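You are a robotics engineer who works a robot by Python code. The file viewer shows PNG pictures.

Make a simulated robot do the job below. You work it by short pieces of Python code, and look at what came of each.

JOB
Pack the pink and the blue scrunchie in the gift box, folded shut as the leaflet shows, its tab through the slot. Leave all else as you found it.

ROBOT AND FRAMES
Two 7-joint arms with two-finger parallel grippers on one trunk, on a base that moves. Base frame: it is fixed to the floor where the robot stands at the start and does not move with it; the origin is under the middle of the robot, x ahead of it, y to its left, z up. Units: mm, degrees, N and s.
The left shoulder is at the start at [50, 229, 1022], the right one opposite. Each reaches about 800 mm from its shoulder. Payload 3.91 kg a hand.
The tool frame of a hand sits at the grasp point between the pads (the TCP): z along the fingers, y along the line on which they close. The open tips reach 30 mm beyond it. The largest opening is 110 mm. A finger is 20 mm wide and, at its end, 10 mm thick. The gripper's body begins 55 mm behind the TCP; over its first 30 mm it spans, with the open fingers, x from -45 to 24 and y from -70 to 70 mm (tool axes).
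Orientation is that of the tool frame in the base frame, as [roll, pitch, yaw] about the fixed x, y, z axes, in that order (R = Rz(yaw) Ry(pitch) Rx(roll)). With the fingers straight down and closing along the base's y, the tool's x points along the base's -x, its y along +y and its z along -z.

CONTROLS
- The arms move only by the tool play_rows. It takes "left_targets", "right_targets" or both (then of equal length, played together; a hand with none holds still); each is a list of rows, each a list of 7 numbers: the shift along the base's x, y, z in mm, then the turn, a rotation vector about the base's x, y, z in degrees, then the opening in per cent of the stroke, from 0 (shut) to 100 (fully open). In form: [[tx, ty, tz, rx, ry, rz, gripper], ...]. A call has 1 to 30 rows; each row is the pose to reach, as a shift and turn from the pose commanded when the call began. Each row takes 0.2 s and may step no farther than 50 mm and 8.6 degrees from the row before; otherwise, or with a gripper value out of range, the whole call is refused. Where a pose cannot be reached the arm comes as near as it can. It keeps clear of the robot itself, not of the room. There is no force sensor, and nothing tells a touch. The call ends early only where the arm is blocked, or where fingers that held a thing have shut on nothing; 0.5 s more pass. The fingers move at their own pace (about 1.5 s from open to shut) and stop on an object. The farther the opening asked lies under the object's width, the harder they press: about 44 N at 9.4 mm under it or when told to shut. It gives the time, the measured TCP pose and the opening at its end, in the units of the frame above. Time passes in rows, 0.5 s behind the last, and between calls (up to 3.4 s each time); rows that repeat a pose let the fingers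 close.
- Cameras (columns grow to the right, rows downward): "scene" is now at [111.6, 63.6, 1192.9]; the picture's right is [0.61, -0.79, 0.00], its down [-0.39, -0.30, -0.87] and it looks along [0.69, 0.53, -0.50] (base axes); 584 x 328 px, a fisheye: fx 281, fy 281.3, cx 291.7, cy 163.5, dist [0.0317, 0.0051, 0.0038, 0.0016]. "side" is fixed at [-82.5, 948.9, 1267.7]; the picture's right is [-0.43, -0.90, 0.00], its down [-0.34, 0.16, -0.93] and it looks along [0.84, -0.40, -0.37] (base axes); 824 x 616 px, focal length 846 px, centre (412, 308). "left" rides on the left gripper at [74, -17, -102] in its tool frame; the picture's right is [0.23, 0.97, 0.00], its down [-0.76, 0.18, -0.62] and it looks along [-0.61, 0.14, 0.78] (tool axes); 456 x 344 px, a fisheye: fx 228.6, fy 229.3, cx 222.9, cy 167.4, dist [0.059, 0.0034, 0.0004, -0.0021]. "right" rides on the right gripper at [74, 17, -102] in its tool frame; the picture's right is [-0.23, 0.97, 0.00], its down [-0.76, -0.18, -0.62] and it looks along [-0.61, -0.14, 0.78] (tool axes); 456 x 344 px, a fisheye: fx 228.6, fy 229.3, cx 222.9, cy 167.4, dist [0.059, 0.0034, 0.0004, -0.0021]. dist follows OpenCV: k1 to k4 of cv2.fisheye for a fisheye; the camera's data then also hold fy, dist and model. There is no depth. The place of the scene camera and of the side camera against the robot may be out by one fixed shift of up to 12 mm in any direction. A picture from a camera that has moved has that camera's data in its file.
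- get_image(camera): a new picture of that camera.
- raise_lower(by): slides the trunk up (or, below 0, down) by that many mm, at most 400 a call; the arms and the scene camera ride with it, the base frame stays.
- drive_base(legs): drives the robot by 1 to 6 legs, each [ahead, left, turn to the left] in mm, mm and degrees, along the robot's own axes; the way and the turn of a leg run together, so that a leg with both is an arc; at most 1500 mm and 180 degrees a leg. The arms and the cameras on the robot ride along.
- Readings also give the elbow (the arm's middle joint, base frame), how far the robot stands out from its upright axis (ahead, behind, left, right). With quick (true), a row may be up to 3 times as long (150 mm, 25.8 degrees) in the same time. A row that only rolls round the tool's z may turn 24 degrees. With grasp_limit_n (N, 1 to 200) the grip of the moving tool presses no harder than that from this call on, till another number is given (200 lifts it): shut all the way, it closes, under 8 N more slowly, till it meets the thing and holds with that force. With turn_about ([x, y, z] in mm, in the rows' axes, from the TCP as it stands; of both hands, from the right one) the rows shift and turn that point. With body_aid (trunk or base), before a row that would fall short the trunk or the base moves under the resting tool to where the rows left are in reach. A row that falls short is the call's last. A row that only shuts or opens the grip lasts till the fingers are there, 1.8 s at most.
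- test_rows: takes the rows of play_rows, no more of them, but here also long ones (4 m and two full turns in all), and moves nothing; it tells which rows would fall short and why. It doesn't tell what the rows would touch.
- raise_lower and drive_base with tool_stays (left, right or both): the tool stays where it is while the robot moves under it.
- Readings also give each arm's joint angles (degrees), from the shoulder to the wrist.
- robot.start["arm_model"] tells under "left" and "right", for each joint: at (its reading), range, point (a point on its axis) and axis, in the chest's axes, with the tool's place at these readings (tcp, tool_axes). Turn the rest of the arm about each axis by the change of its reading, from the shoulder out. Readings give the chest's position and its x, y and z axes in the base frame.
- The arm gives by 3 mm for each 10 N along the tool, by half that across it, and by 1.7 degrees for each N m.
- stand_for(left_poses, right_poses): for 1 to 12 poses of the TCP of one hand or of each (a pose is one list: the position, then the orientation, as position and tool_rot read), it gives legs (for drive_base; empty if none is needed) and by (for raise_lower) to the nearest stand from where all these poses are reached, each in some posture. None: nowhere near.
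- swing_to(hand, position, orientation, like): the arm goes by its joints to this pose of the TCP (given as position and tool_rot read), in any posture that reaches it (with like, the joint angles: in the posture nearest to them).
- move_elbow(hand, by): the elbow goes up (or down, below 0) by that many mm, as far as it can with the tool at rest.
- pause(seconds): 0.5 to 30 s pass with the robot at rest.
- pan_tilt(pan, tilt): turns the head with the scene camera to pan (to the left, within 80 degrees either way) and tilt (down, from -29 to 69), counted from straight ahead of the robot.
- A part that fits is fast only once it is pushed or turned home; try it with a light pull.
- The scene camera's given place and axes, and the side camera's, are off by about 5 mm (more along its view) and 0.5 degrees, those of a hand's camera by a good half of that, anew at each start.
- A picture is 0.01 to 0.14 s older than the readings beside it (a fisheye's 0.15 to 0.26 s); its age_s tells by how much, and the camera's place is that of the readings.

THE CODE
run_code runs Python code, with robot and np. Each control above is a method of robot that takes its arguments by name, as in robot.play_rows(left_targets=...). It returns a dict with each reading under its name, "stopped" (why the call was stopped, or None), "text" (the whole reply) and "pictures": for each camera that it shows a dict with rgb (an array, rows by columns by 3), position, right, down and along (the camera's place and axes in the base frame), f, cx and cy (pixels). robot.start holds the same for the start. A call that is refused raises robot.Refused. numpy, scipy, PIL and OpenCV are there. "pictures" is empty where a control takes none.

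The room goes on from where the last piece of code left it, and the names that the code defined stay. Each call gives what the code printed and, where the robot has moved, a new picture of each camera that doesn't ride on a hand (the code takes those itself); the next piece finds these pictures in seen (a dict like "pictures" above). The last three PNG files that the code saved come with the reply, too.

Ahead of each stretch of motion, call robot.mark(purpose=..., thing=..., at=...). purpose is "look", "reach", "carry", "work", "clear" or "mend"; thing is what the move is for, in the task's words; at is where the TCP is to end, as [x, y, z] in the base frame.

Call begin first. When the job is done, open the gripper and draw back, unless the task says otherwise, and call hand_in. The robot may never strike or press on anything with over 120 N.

Request:
begin()

```text
The code runs in /workdir/runs/start0.
clock: 0.0
left_position: [332.1, 480.6, 1028.5]
left_tool_rot: [-179.9, 0.1, 180.0]
left_width: 110.0
left_joint angles: [11.6, 109.9, 7.4, 99.1, 113.2, -105.2, 11.4]
left_elbow: [47.3, 522.3, 1131.2]
right_position: [442.5, 2.2, 1064.2]
right_tool_rot: [-179.9, 0.0, -180.0]
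right_width: 109.9
right_joint angles: [107.7, 7.3, -70.4, 74.1, -77.7, 115.2, -107.3]
right_elbow: [343.2, -248.8, 1124.3]
trunk travel left (down, up): [-242.0, 261.0]
robot x, y, heading: [-1.3, 2.5, -0.0]
stands out: [487.0, 295.0, 583.0, 318.0]
chest position: [0.0, -0.3, 1022.6]
chest axes: [[1.0, 0.0, 0.0], [0.0, 1.0, 0.0], [0.0, 0.0, 1.0]]
head pan, tilt: [37.7, 29.8]
at 0 s; pictures: scene, side
```

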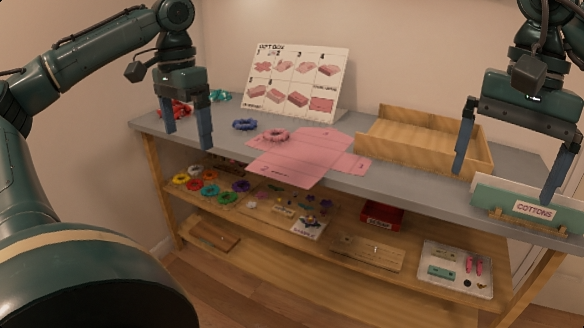

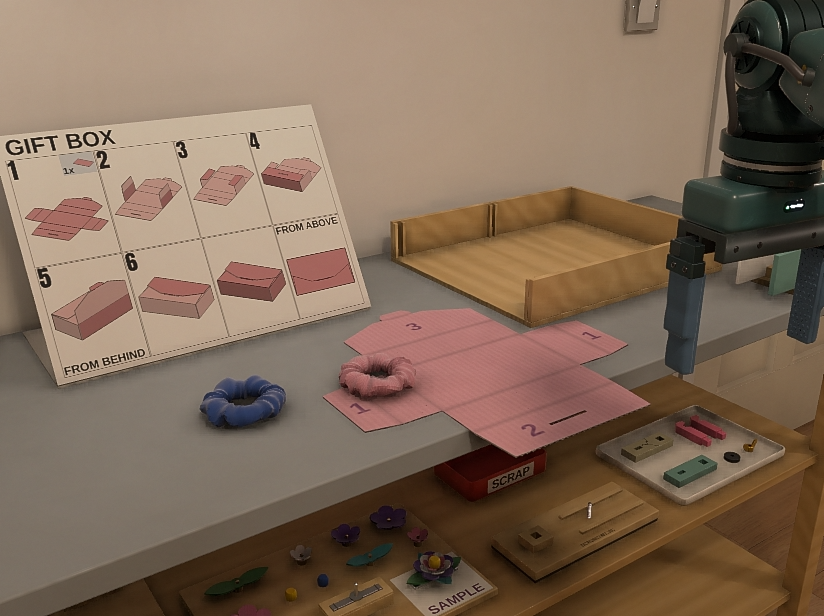

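```python
from PIL import Image
import cv2, json
print(robot.start.keys())
print(robot.start['arm_model'])
P={}
for c in ['scene','side','left','right']:
    r=robot.get_image(camera=c)
    P[c]=r['pictures'][c]
    print(c,{k:v for k,v in P[c].items() if k!='rgb'})
s=P['side']['rgb']
Image.fromarray(s[90:400,0:390]).resize((1560,1240),Image.LANCZOS).save('a.png')
Image.fromarray(s[280:480,300:680]).resize((1520,800),Image.LANCZOS).save('b.png')
Image.fromarray(np.hstack([P['left']['rgb'],P['right']['rgb']])).resize((1824,688),Image.LANCZOS).save('c.png')
```

```text
dict_keys(['stopped', 'text', 'clock', 'left_position', 'left_tool_rot', 'left_width', 'left_joint angles', 'left_elbow', 'right_position', 'right_tool_rot', 'right_width', 'right_joint angles', 'right_elbow', 'trunk travel left (down, up)', 'robot x, y, heading', 'stands out', 'chest position', 'chest axes', 'head pan, tilt', 'pictures', 'arm_model'])
{'left': {'at': [11.57, 109.87, 7.42, 99.07, 113.16, -105.16, 11.44], 'range': [[-66.0, 170.0], [-23.0, 147.0], [-147.0, 147.0], [2.0, 144.0], [-164.0, 164.0], [-115.0, 115.0], [-172.0, 172.0]], 'point': [[50.0, 164.6, 0.0], [50.0, 229.0, 0.0], [43.7, 316.5, 31.0], [47.8, 519.7, 109.6], [140.3, 519.7, 142.3], [333.3, 480.6, 195.6], [333.2, 480.6, 140.6]], 'axis': [[0.0, -1.0, 0.0], [0.9797, 0.0, 0.2005], [0.0682, -0.9405, -0.333], [0.3135, 0.3371, -0.8878], [-0.946, 0.1916, -0.2613], [-0.1987, -0.9801, 0.0007], [0.0003, 0.0006, 1.0]], 'slides': [False, False, False, False, False, False, False], 'tcp': [333.2, 480.5, 5.6], 'tool_axes': [[-1.0, 0.0004, 0.0003], [0.0004, 1.0, -0.0006], [-0.0003, -0.0006, -1.0]]}, 'right': {'at': [107.71, 7.25, -70.36, 74.11, -77.7, 115.16, -107.3], 'range': [[-66.0, 170.0], [-23.0, 147.0], [-147.0, 147.0], [2.0, 144.0], [-164.0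, 164.0], [-115.0, 115.0], [-172.0, 172.0]], 'point': [[50.0, -164.6, 0.0], [50.0, -229.0, 0.0], [137.9, -240.7, 28.1], [343.2, -249.4, 100.7], [387.1, -174.0, 145.4], [442.1, 2.2, 232.1], [442.1, 2.3, 177.1]], 'axis': [[0.0, -1.0, 0.0], [0.3042, 0.0, -0.9526], [0.945, -0.1262, 0.3018], [-0.3269, -0.3333, 0.8843], [0.2692, 0.8641, 0.4253], [-0.9547, 0.2975, 0.0], [0.0, 0.0001, -1.0]], 'slides': [False, False, False, False, False, False, False], 'tcp': [442.1, 2.3, 42.1], 'tool_axes': [[-1.0, 0.0001, 0.0], [0.0001, 1.0, 0.0001], [0.0, 0.0001, -1.0]]}}
scene {'position': array([ 111.6,   63.6, 1192.9]), 'right': array([ 0.6109, -0.7917,  0.    ]), 'down': array([-0.3935, -0.3036, -0.8677]), 'along': array([ 0.687 ,  0.5301, -0.497 ]), 'f': 281.0, 'cx': 291.7, 'cy': 163.5, 'fy': 281.3, 'dist': array([0.0317, 0.0051, 0.0038, 0.0016]), 'model': 'fisheye', 'age_s': 0.169}
side {'position': array([ -82.5,  948.9, 1267.7]), 'right': array([-0.4311, -0.9023,  0.    ]), 'down': array([-0.3361,  0.1606, -0.928 ]), 'along': array([ 0.8374, -0.4001, -0.3725]), 'f': 846.2, 'cx': 412.0, 'cy': 308.0, 'age_s': 0.031}
left {'position': array([ 260.9,  463.1, 1130.9]), 'right': array([-2.276e-01,  9.737e-01, -6.000e-04]), 'down': array([0.762 , 0.1785, 0.6226]), 'along': array([ 0.6062,  0.1414, -0.7826]), 'f': 228.6, 'cx': 222.9, 'cy': 167.4, 'fy': 229.3, 'dist': array([ 0.059 ,  0.0034,  0.0004, -0.0021]), 'model': 'fisheye', 'age_s': 0.239}
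right {'position': array([ 368. ,   19.4, 1166.8]), 'right': array([0.2279, 0.9737, 0.0018]), 'down': array([ 0.7616, -0.1794,  0.6228]), 'along': array([ 0.6067, -0.1406, -0.7824]), 'f': 228.6, 'cx': 222.9, 'cy': 167.4, 'fy': 229.3, 'dist': array([ 0.059 ,  0.0034,  0.0004, -0.0021]), 'model': 'fisheye', 'age_s': 0.206}
at 0 s; pictures: a.png, b.png, c.png
```

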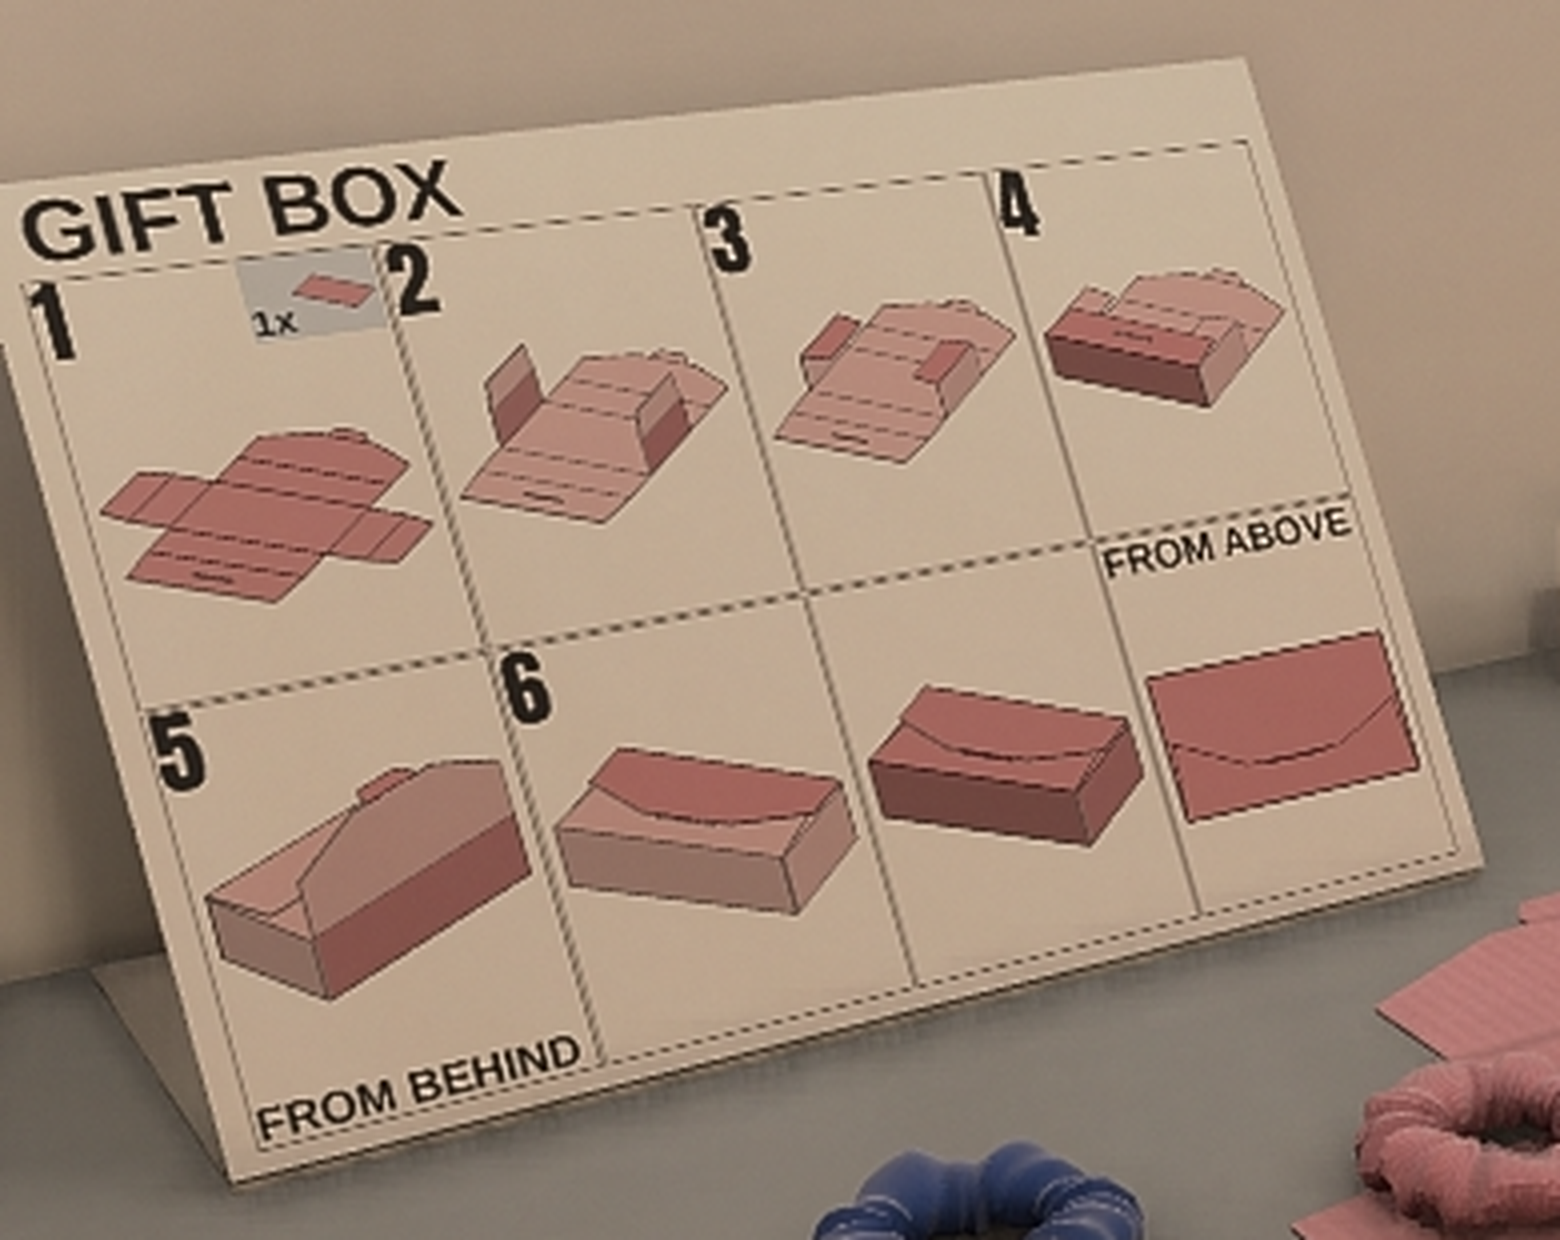

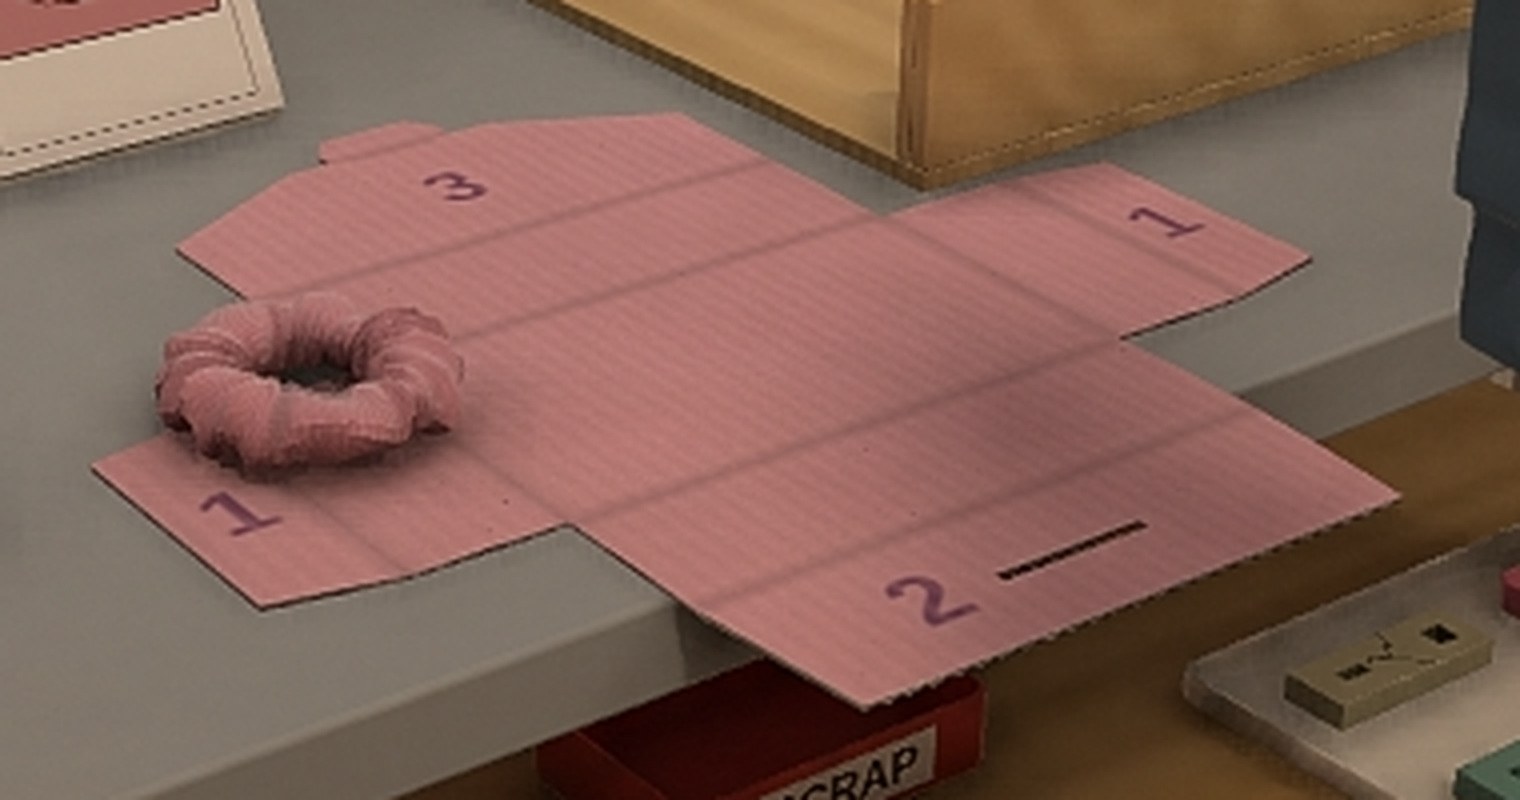

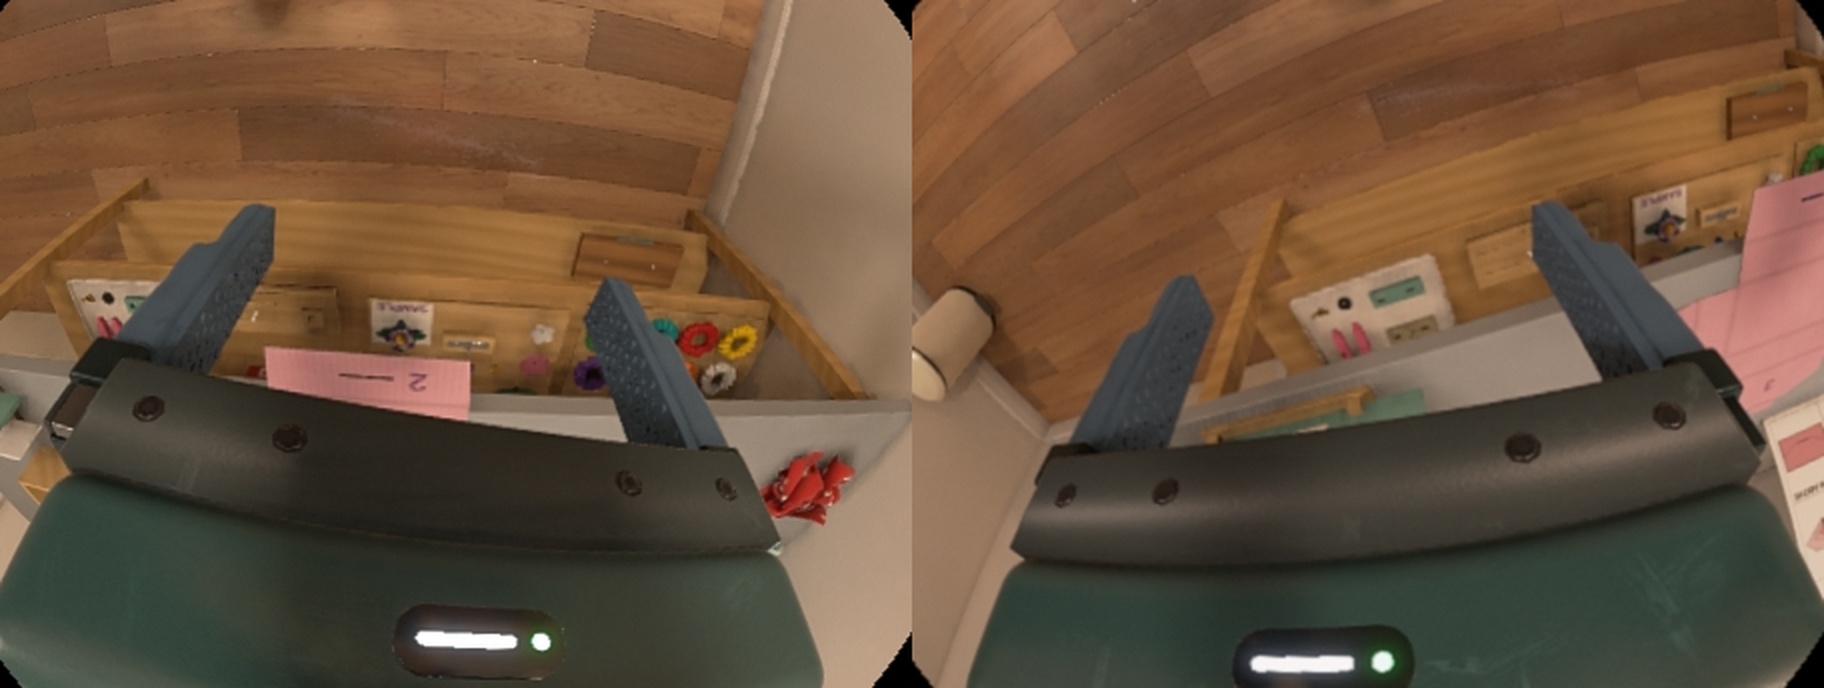

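```python
from scipy.spatial.transform import Rotation as Rot
from scipy.optimize import least_squares
def ray(p,u,v):
    x=(u-p['cx'])/p['f']; y=(v-p['cy'])/p.get('fy',p['f'])
    if p.get('model')=='fisheye':
        td=np.hypot(x,y); k=p['dist']; t=td
        for _ in range(20):
            t=t-(t*(1+k[0]*t**2+k[1]*t**4+k[2]*t**6+k[3]*t**8)-td)/(1+3*k[0]*t**2+5*k[1]*t**4+7*k[2]*t**6+9*k[3]*t**8)
        s=np.sin(t)/td if td>1e-9 else 1
        d=np.array([x*s,y*s,np.cos(t)])
    else: d=np.array([x,y,1.])
    d=d[0]*np.array(p['right'])+d[1]*np.array(p['down'])+d[2]*np.array(p['along'])
    return np.array(p['position'],float),d/np.linalg.norm(d)
def proj(p,X):
    X=np.atleast_2d(np.array(X,float))-p['position']
    x=X@p['right'];y=X@p['down'];z=X@p['along']
    if p.get('model')=='fisheye':
        r=np.hypot(x,y)+1e-12;t=np.arctan2(r,z);k=p['dist']
        td=t*(1+k[0]*t**2+k[1]*t**4+k[2]*t**6+k[3]*t**8)
        a=x/r*td;b=y/r*td
    else: a=x/z;b=y/z
    return np.stack([a*p['f']+p['cx'],b*p.get('fy',p['f'])+p['cy']],-1)
def onz(p,u,v,z):
    o,d=ray(p,u,v); return o+d*(z-o[2])/d[2]
def tri(obs):
    A=np.zeros((3,3));b=np.zeros(3);rs=[ray(*o) for o in obs]
    for o,d in rs:
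        M=np.eye(3)-np.outer(d,d);A+=M;b+=M@o
    X=np.linalg.solve(A,b)
    return X,[round(float(np.linalg.norm(np.cross(X-o,d))),1) for o,d in rs]
def avg(c,n=6):
    ps=[robot.get_image(camera=c)['pictures'][c] for _ in range(n)]
    p=dict(ps[-1]);p['rgb']=np.mean([q['rgb'].astype(float) for q in ps],0).round().astype(np.uint8);return p
from PIL import ImageDraw
def crop(p,x0,y0,x1,y1,s,name=None,grid=20,pts=None,lines=None,gam=1.0):
    a=p['rgb'][y0:y1,x0:x1]
    if gam!=1: a=(255*(a/255.)**gam).astype(np.uint8)
    im=Image.fromarray(a).resize((a.shape[1]*s,a.shape[0]*s),Image.BICUBIC)
    d=ImageDraw.Draw(im)
    f=lambda u,v:((u-x0+.5)*s,(v-y0+.5)*s)
    if grid:
        for u in range((x0//grid+1)*grid,x1,grid):
            x=f(u,0)[0];d.line([(x,0),(x,8)],fill='yellow');d.text((x+2,8),str(u),fill='yellow')
        for v in range((y0//grid+1)*grid,y1,grid):
            y=f(0,v)[1];d.line([(0,y),(8,y)],fill='yellow');d.text((10,y-5),str(v),fill='yellow')
    if pts is not None:
        for u,v in proj(p,pts):
            x,y=f(u,v);d.ellipse([x-2,y-2,x+2,y+2],outline='cyan')
    if lines is not None:
        for L in lines:
            L=np.array(L,float)
            Q=np.vstack([np.linspace(L[i],L[i+1],12) for i in range(len(L)-1)])
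            d.line([f(u,v) for u,v in proj(p,Q)],fill='cyan')
    if name: im.save(name)
    return im
np.set_printoptions(precision=1,suppress=True,linewidth=150)
P0={c:avg(c) for c in ['scene','side','left','right']}
crop(P0['scene'],220,100,400,200,9,'a.png')
crop(P0['scene'],0,0,584,328,3,'b.png')
crop(P0['side'],310,295,670,465,5,'c.png')
print(robot.get_image(camera='side')['text'])
```

```text
taken
at 0 s; pictures: a.png, b.png, c.png
```

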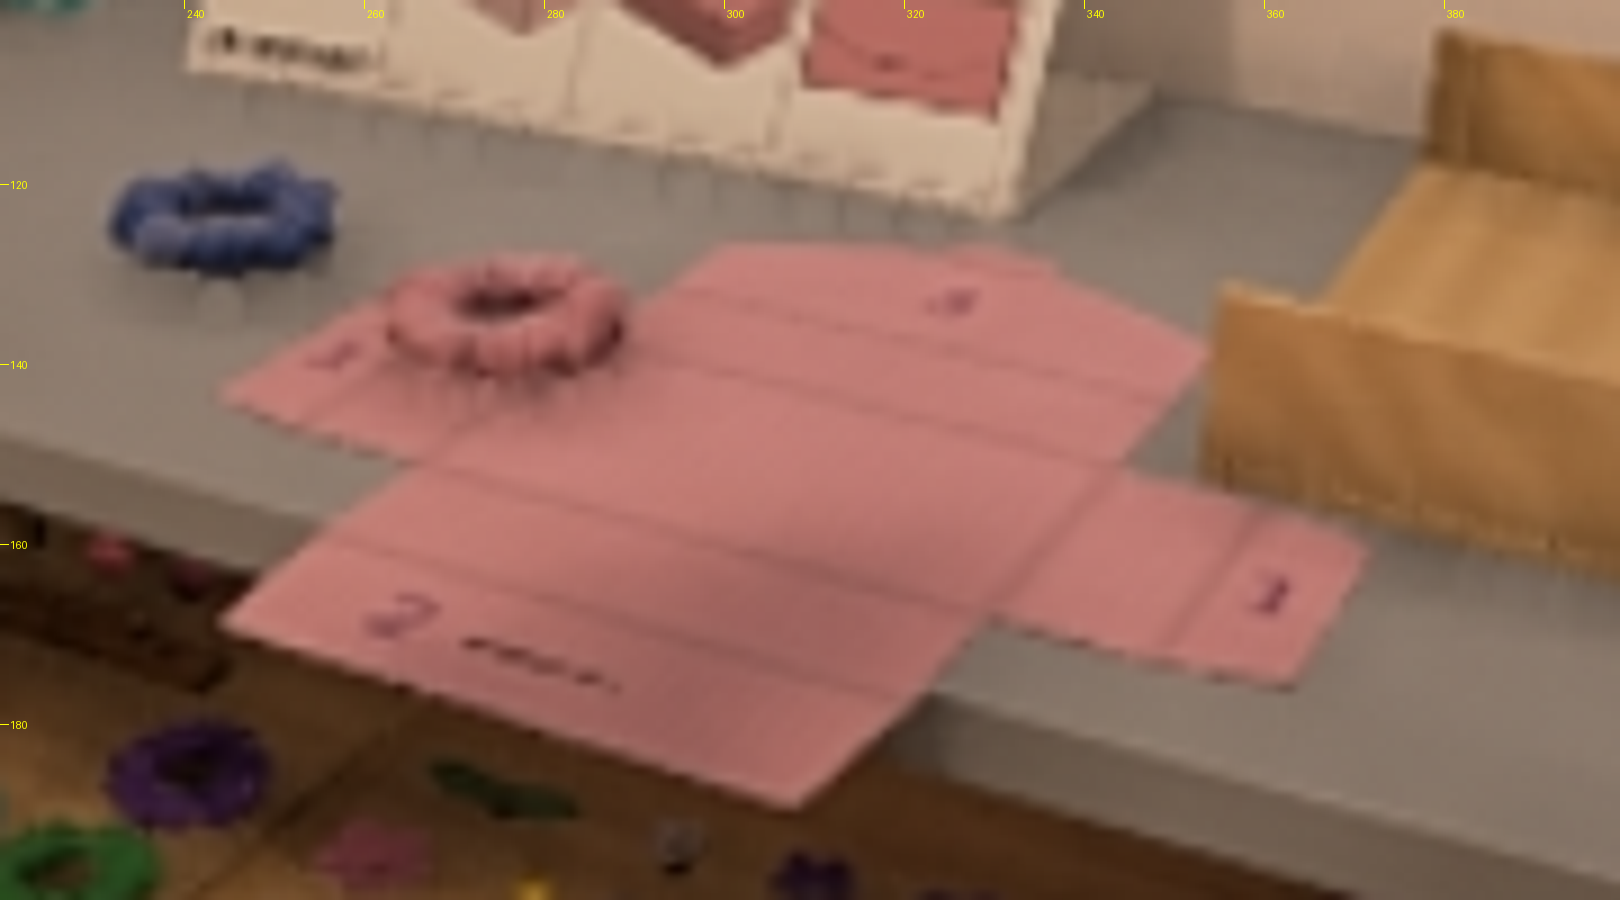

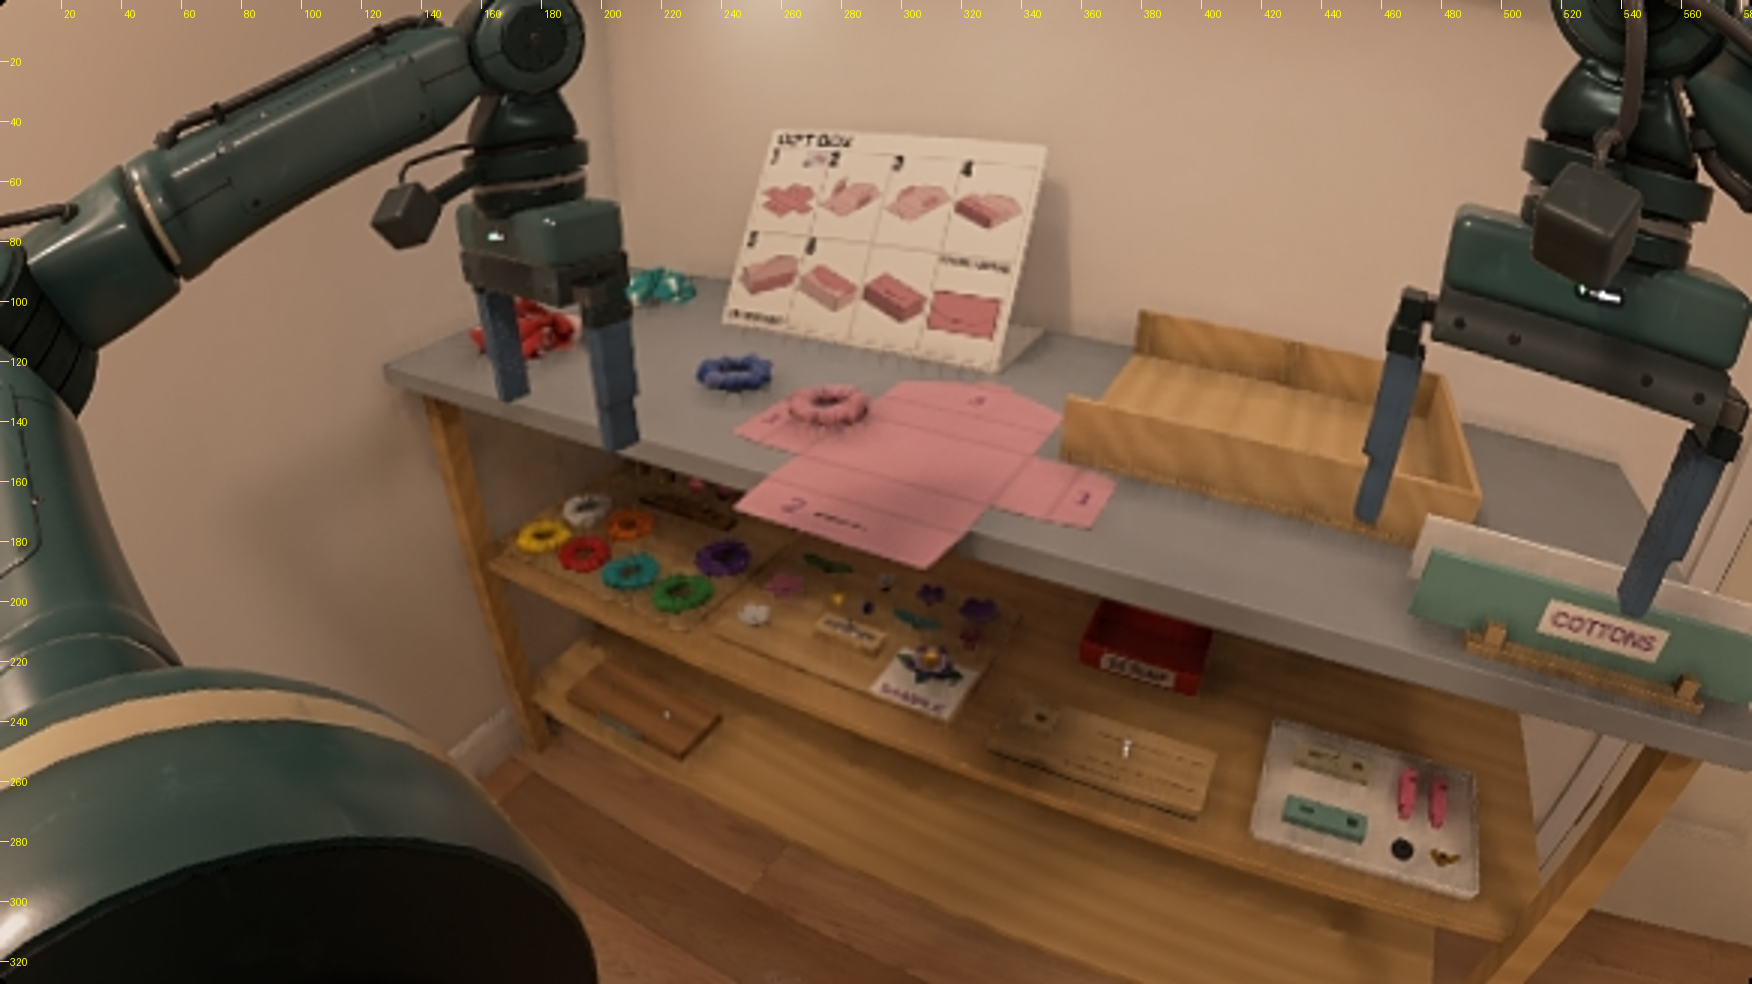

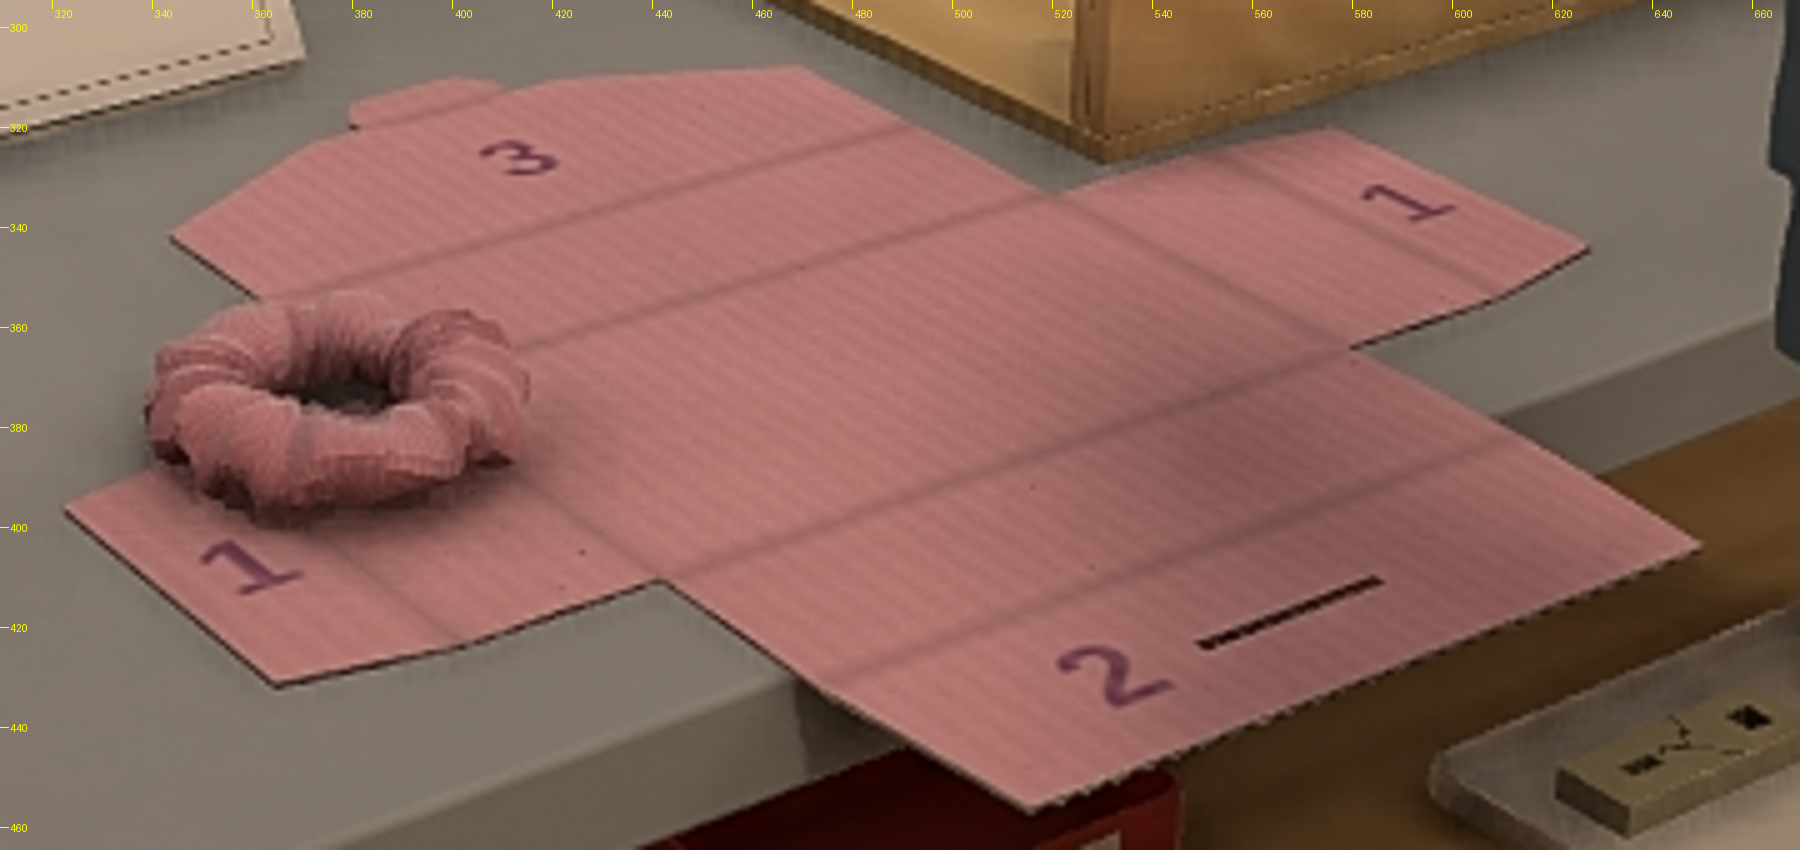

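```python
def uc(x,y,x0,y0,s): return (x/s+x0-.5,y/s+y0-.5)
S=lambda x,y:uc(x,y,310,295,5)
C=lambda x,y:uc(x,y,220,100,9)
feat={'f2L':(S(1030,808),C(217,625)),'f2R':(S(1703,545),C(797,808)),
'baseFL':(S(662,580),C(420,462)),'baseFR':(S(1350,347),C(990,612)),'baseBR':(S(1052,194),C(1118,466)),
'L1F':(S(277,683),C(217,398)),'R1F':(S(1590,247),C(1296,687)),'R1B':(S(1335,128),C(1369,549)),
'f3L':(S(169,236),C(722,246)),'f3R':(S(800,66),C(1210,352)),'slotL':(S(1200,646),C(460,640)),'slotR':(S(1382,579),C(622,689)),
'leafR':(S(305,60),C(1008,217))}
for k,(a,b) in feat.items():
    print(k,*tri([(P0['side'],*a),(P0['scene'],*b)]))
crop(P0['left'],120,160,250,220,10,'a.png',grid=10)
crop(P0['right'],370,70,456,220,8,'b.png',grid=10)
```

```text
f2L [527.9 543.6 818.9] [0.8, 0.8]
f2R [550.8 355.6 822.9] [0.7, 0.7]
baseFL [641.6 566.7 818.7] [0.3, 0.3]
baseFR [665.2 367.  823.5] [0.2, 0.2]
baseBR [773.5 383.  823. ] [1.0, 1.0]
L1F [638.7 659.  816.8] [0.4, 0.4]
R1F [685.  278.  823.4] [1.0, 1.0]
R1B [772.6 293.4 824.7] [2.2, 2.2]
f3L [853.  599.5 819.4] [2.1, 2.1]
f3R [876.9 400.4 823.1] [2.6, 2.6]
slotL [562.7 479.7 821.5] [0.4, 0.4]
slotR [570.3 427.3 821.5] [0.5, 0.5]
leafR [942.9 523.5 822.7] [2.2, 2.2]
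at 0 s; pictures: a.png, b.png
```

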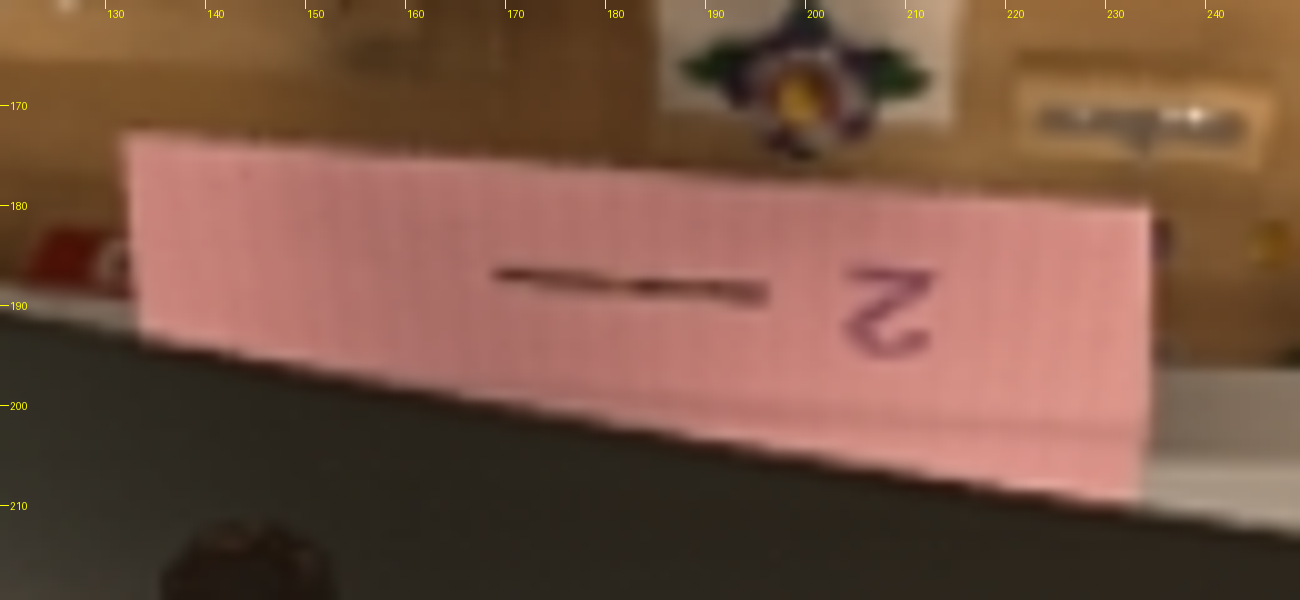

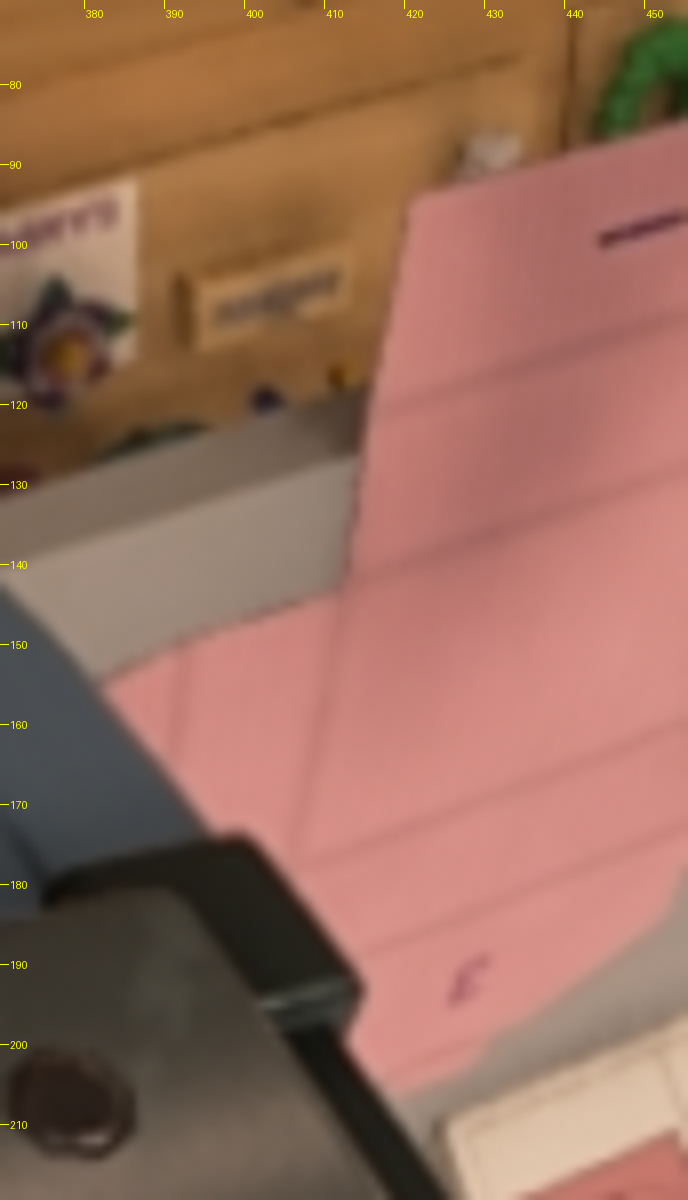

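```python
Lc=lambda x,y:uc(x,y,120,160,10); Rc=lambda x,y:uc(x,y,370,70,8)
fl={'f2L':Lc(1152,205),'f2R':Lc(123,133),'slotL':Lc(768,294),'slotR':Lc(494,273)}
fr={'f2R':Rc(411,197),'slotR':Rc(600,241),'baseFR':Rc(346,590),'baseBR':Rc(292,868)}
for k in feat:
    o=[(P0['side'],*feat[k][0]),(P0['scene'],*feat[k][1])]
    if k in fl:o.append((P0['left'],*fl[k]))
    if k in fr:o.append((P0['right'],*fr[k]))
    if len(o)>2: print(k,*tri(o), tri(o[2:]) if len(o)==4 else '')
def ortho(p,z,x0,x1,y0,y1,s,name=None):
    xs=np.arange(x1,x0,-1/s);ys=np.arange(y1,y0,-1/s)
    X,Y=np.meshgrid(xs,ys,indexing='ij')
    uv=proj(p,np.stack([X.ravel(),Y.ravel(),np.full(X.size,z)],1)).reshape(*X.shape,2).astype(np.float32)
    im=Image.fromarray(cv2.remap(p['rgb'],uv[...,0],uv[...,1],cv2.INTER_CUBIC))
    d=ImageDraw.Draw(im)
    for x in range(int(x0//50+1)*50,int(x1),50):
        d.line([(0,(x1-x)*s),(10,(x1-x)*s)],fill='yellow');d.text((12,(x1-x)*s-5),str(x),fill='yellow')
    for y in range(int(y0//50+1)*50,int(y1),50):
        d.line([((y1-y)*s,0),((y1-y)*s,10)],fill='yellow');d.text(((y1-y)*s,12),str(y),fill='yellow')
    if name: im.save(name)
    return im
ortho(P0['side'],821,480,1100,100,900,2,'a.png')
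ortho(P0['scene'],821,400,1200,-200,1300,1,'b.png')
```

```text
f2L [527.2 545.1 819. ] [1.1, 1.9, 2.2] 
f2R [548.1 358.1 825. ] [0.8, 3.9, 1.2, 3.0] (array([546.4, 359.9, 826.6]), [0.0, 0.0])
baseFR [662.4 368.4 825.3] [0.7, 2.7, 2.4] 
baseBR [769.8 384.4 824.6] [1.5, 2.9, 2.6] 
slotL [562.5 480.7 821.4] [0.8, 0.9, 1.4] 
slotR [566.4 429.9 824.6] [1.1, 4.8, 0.8, 4.1] (array([563.5, 431. , 827.9]), [0.4, 0.4])
at 0 s; pictures: a.png, b.png
```

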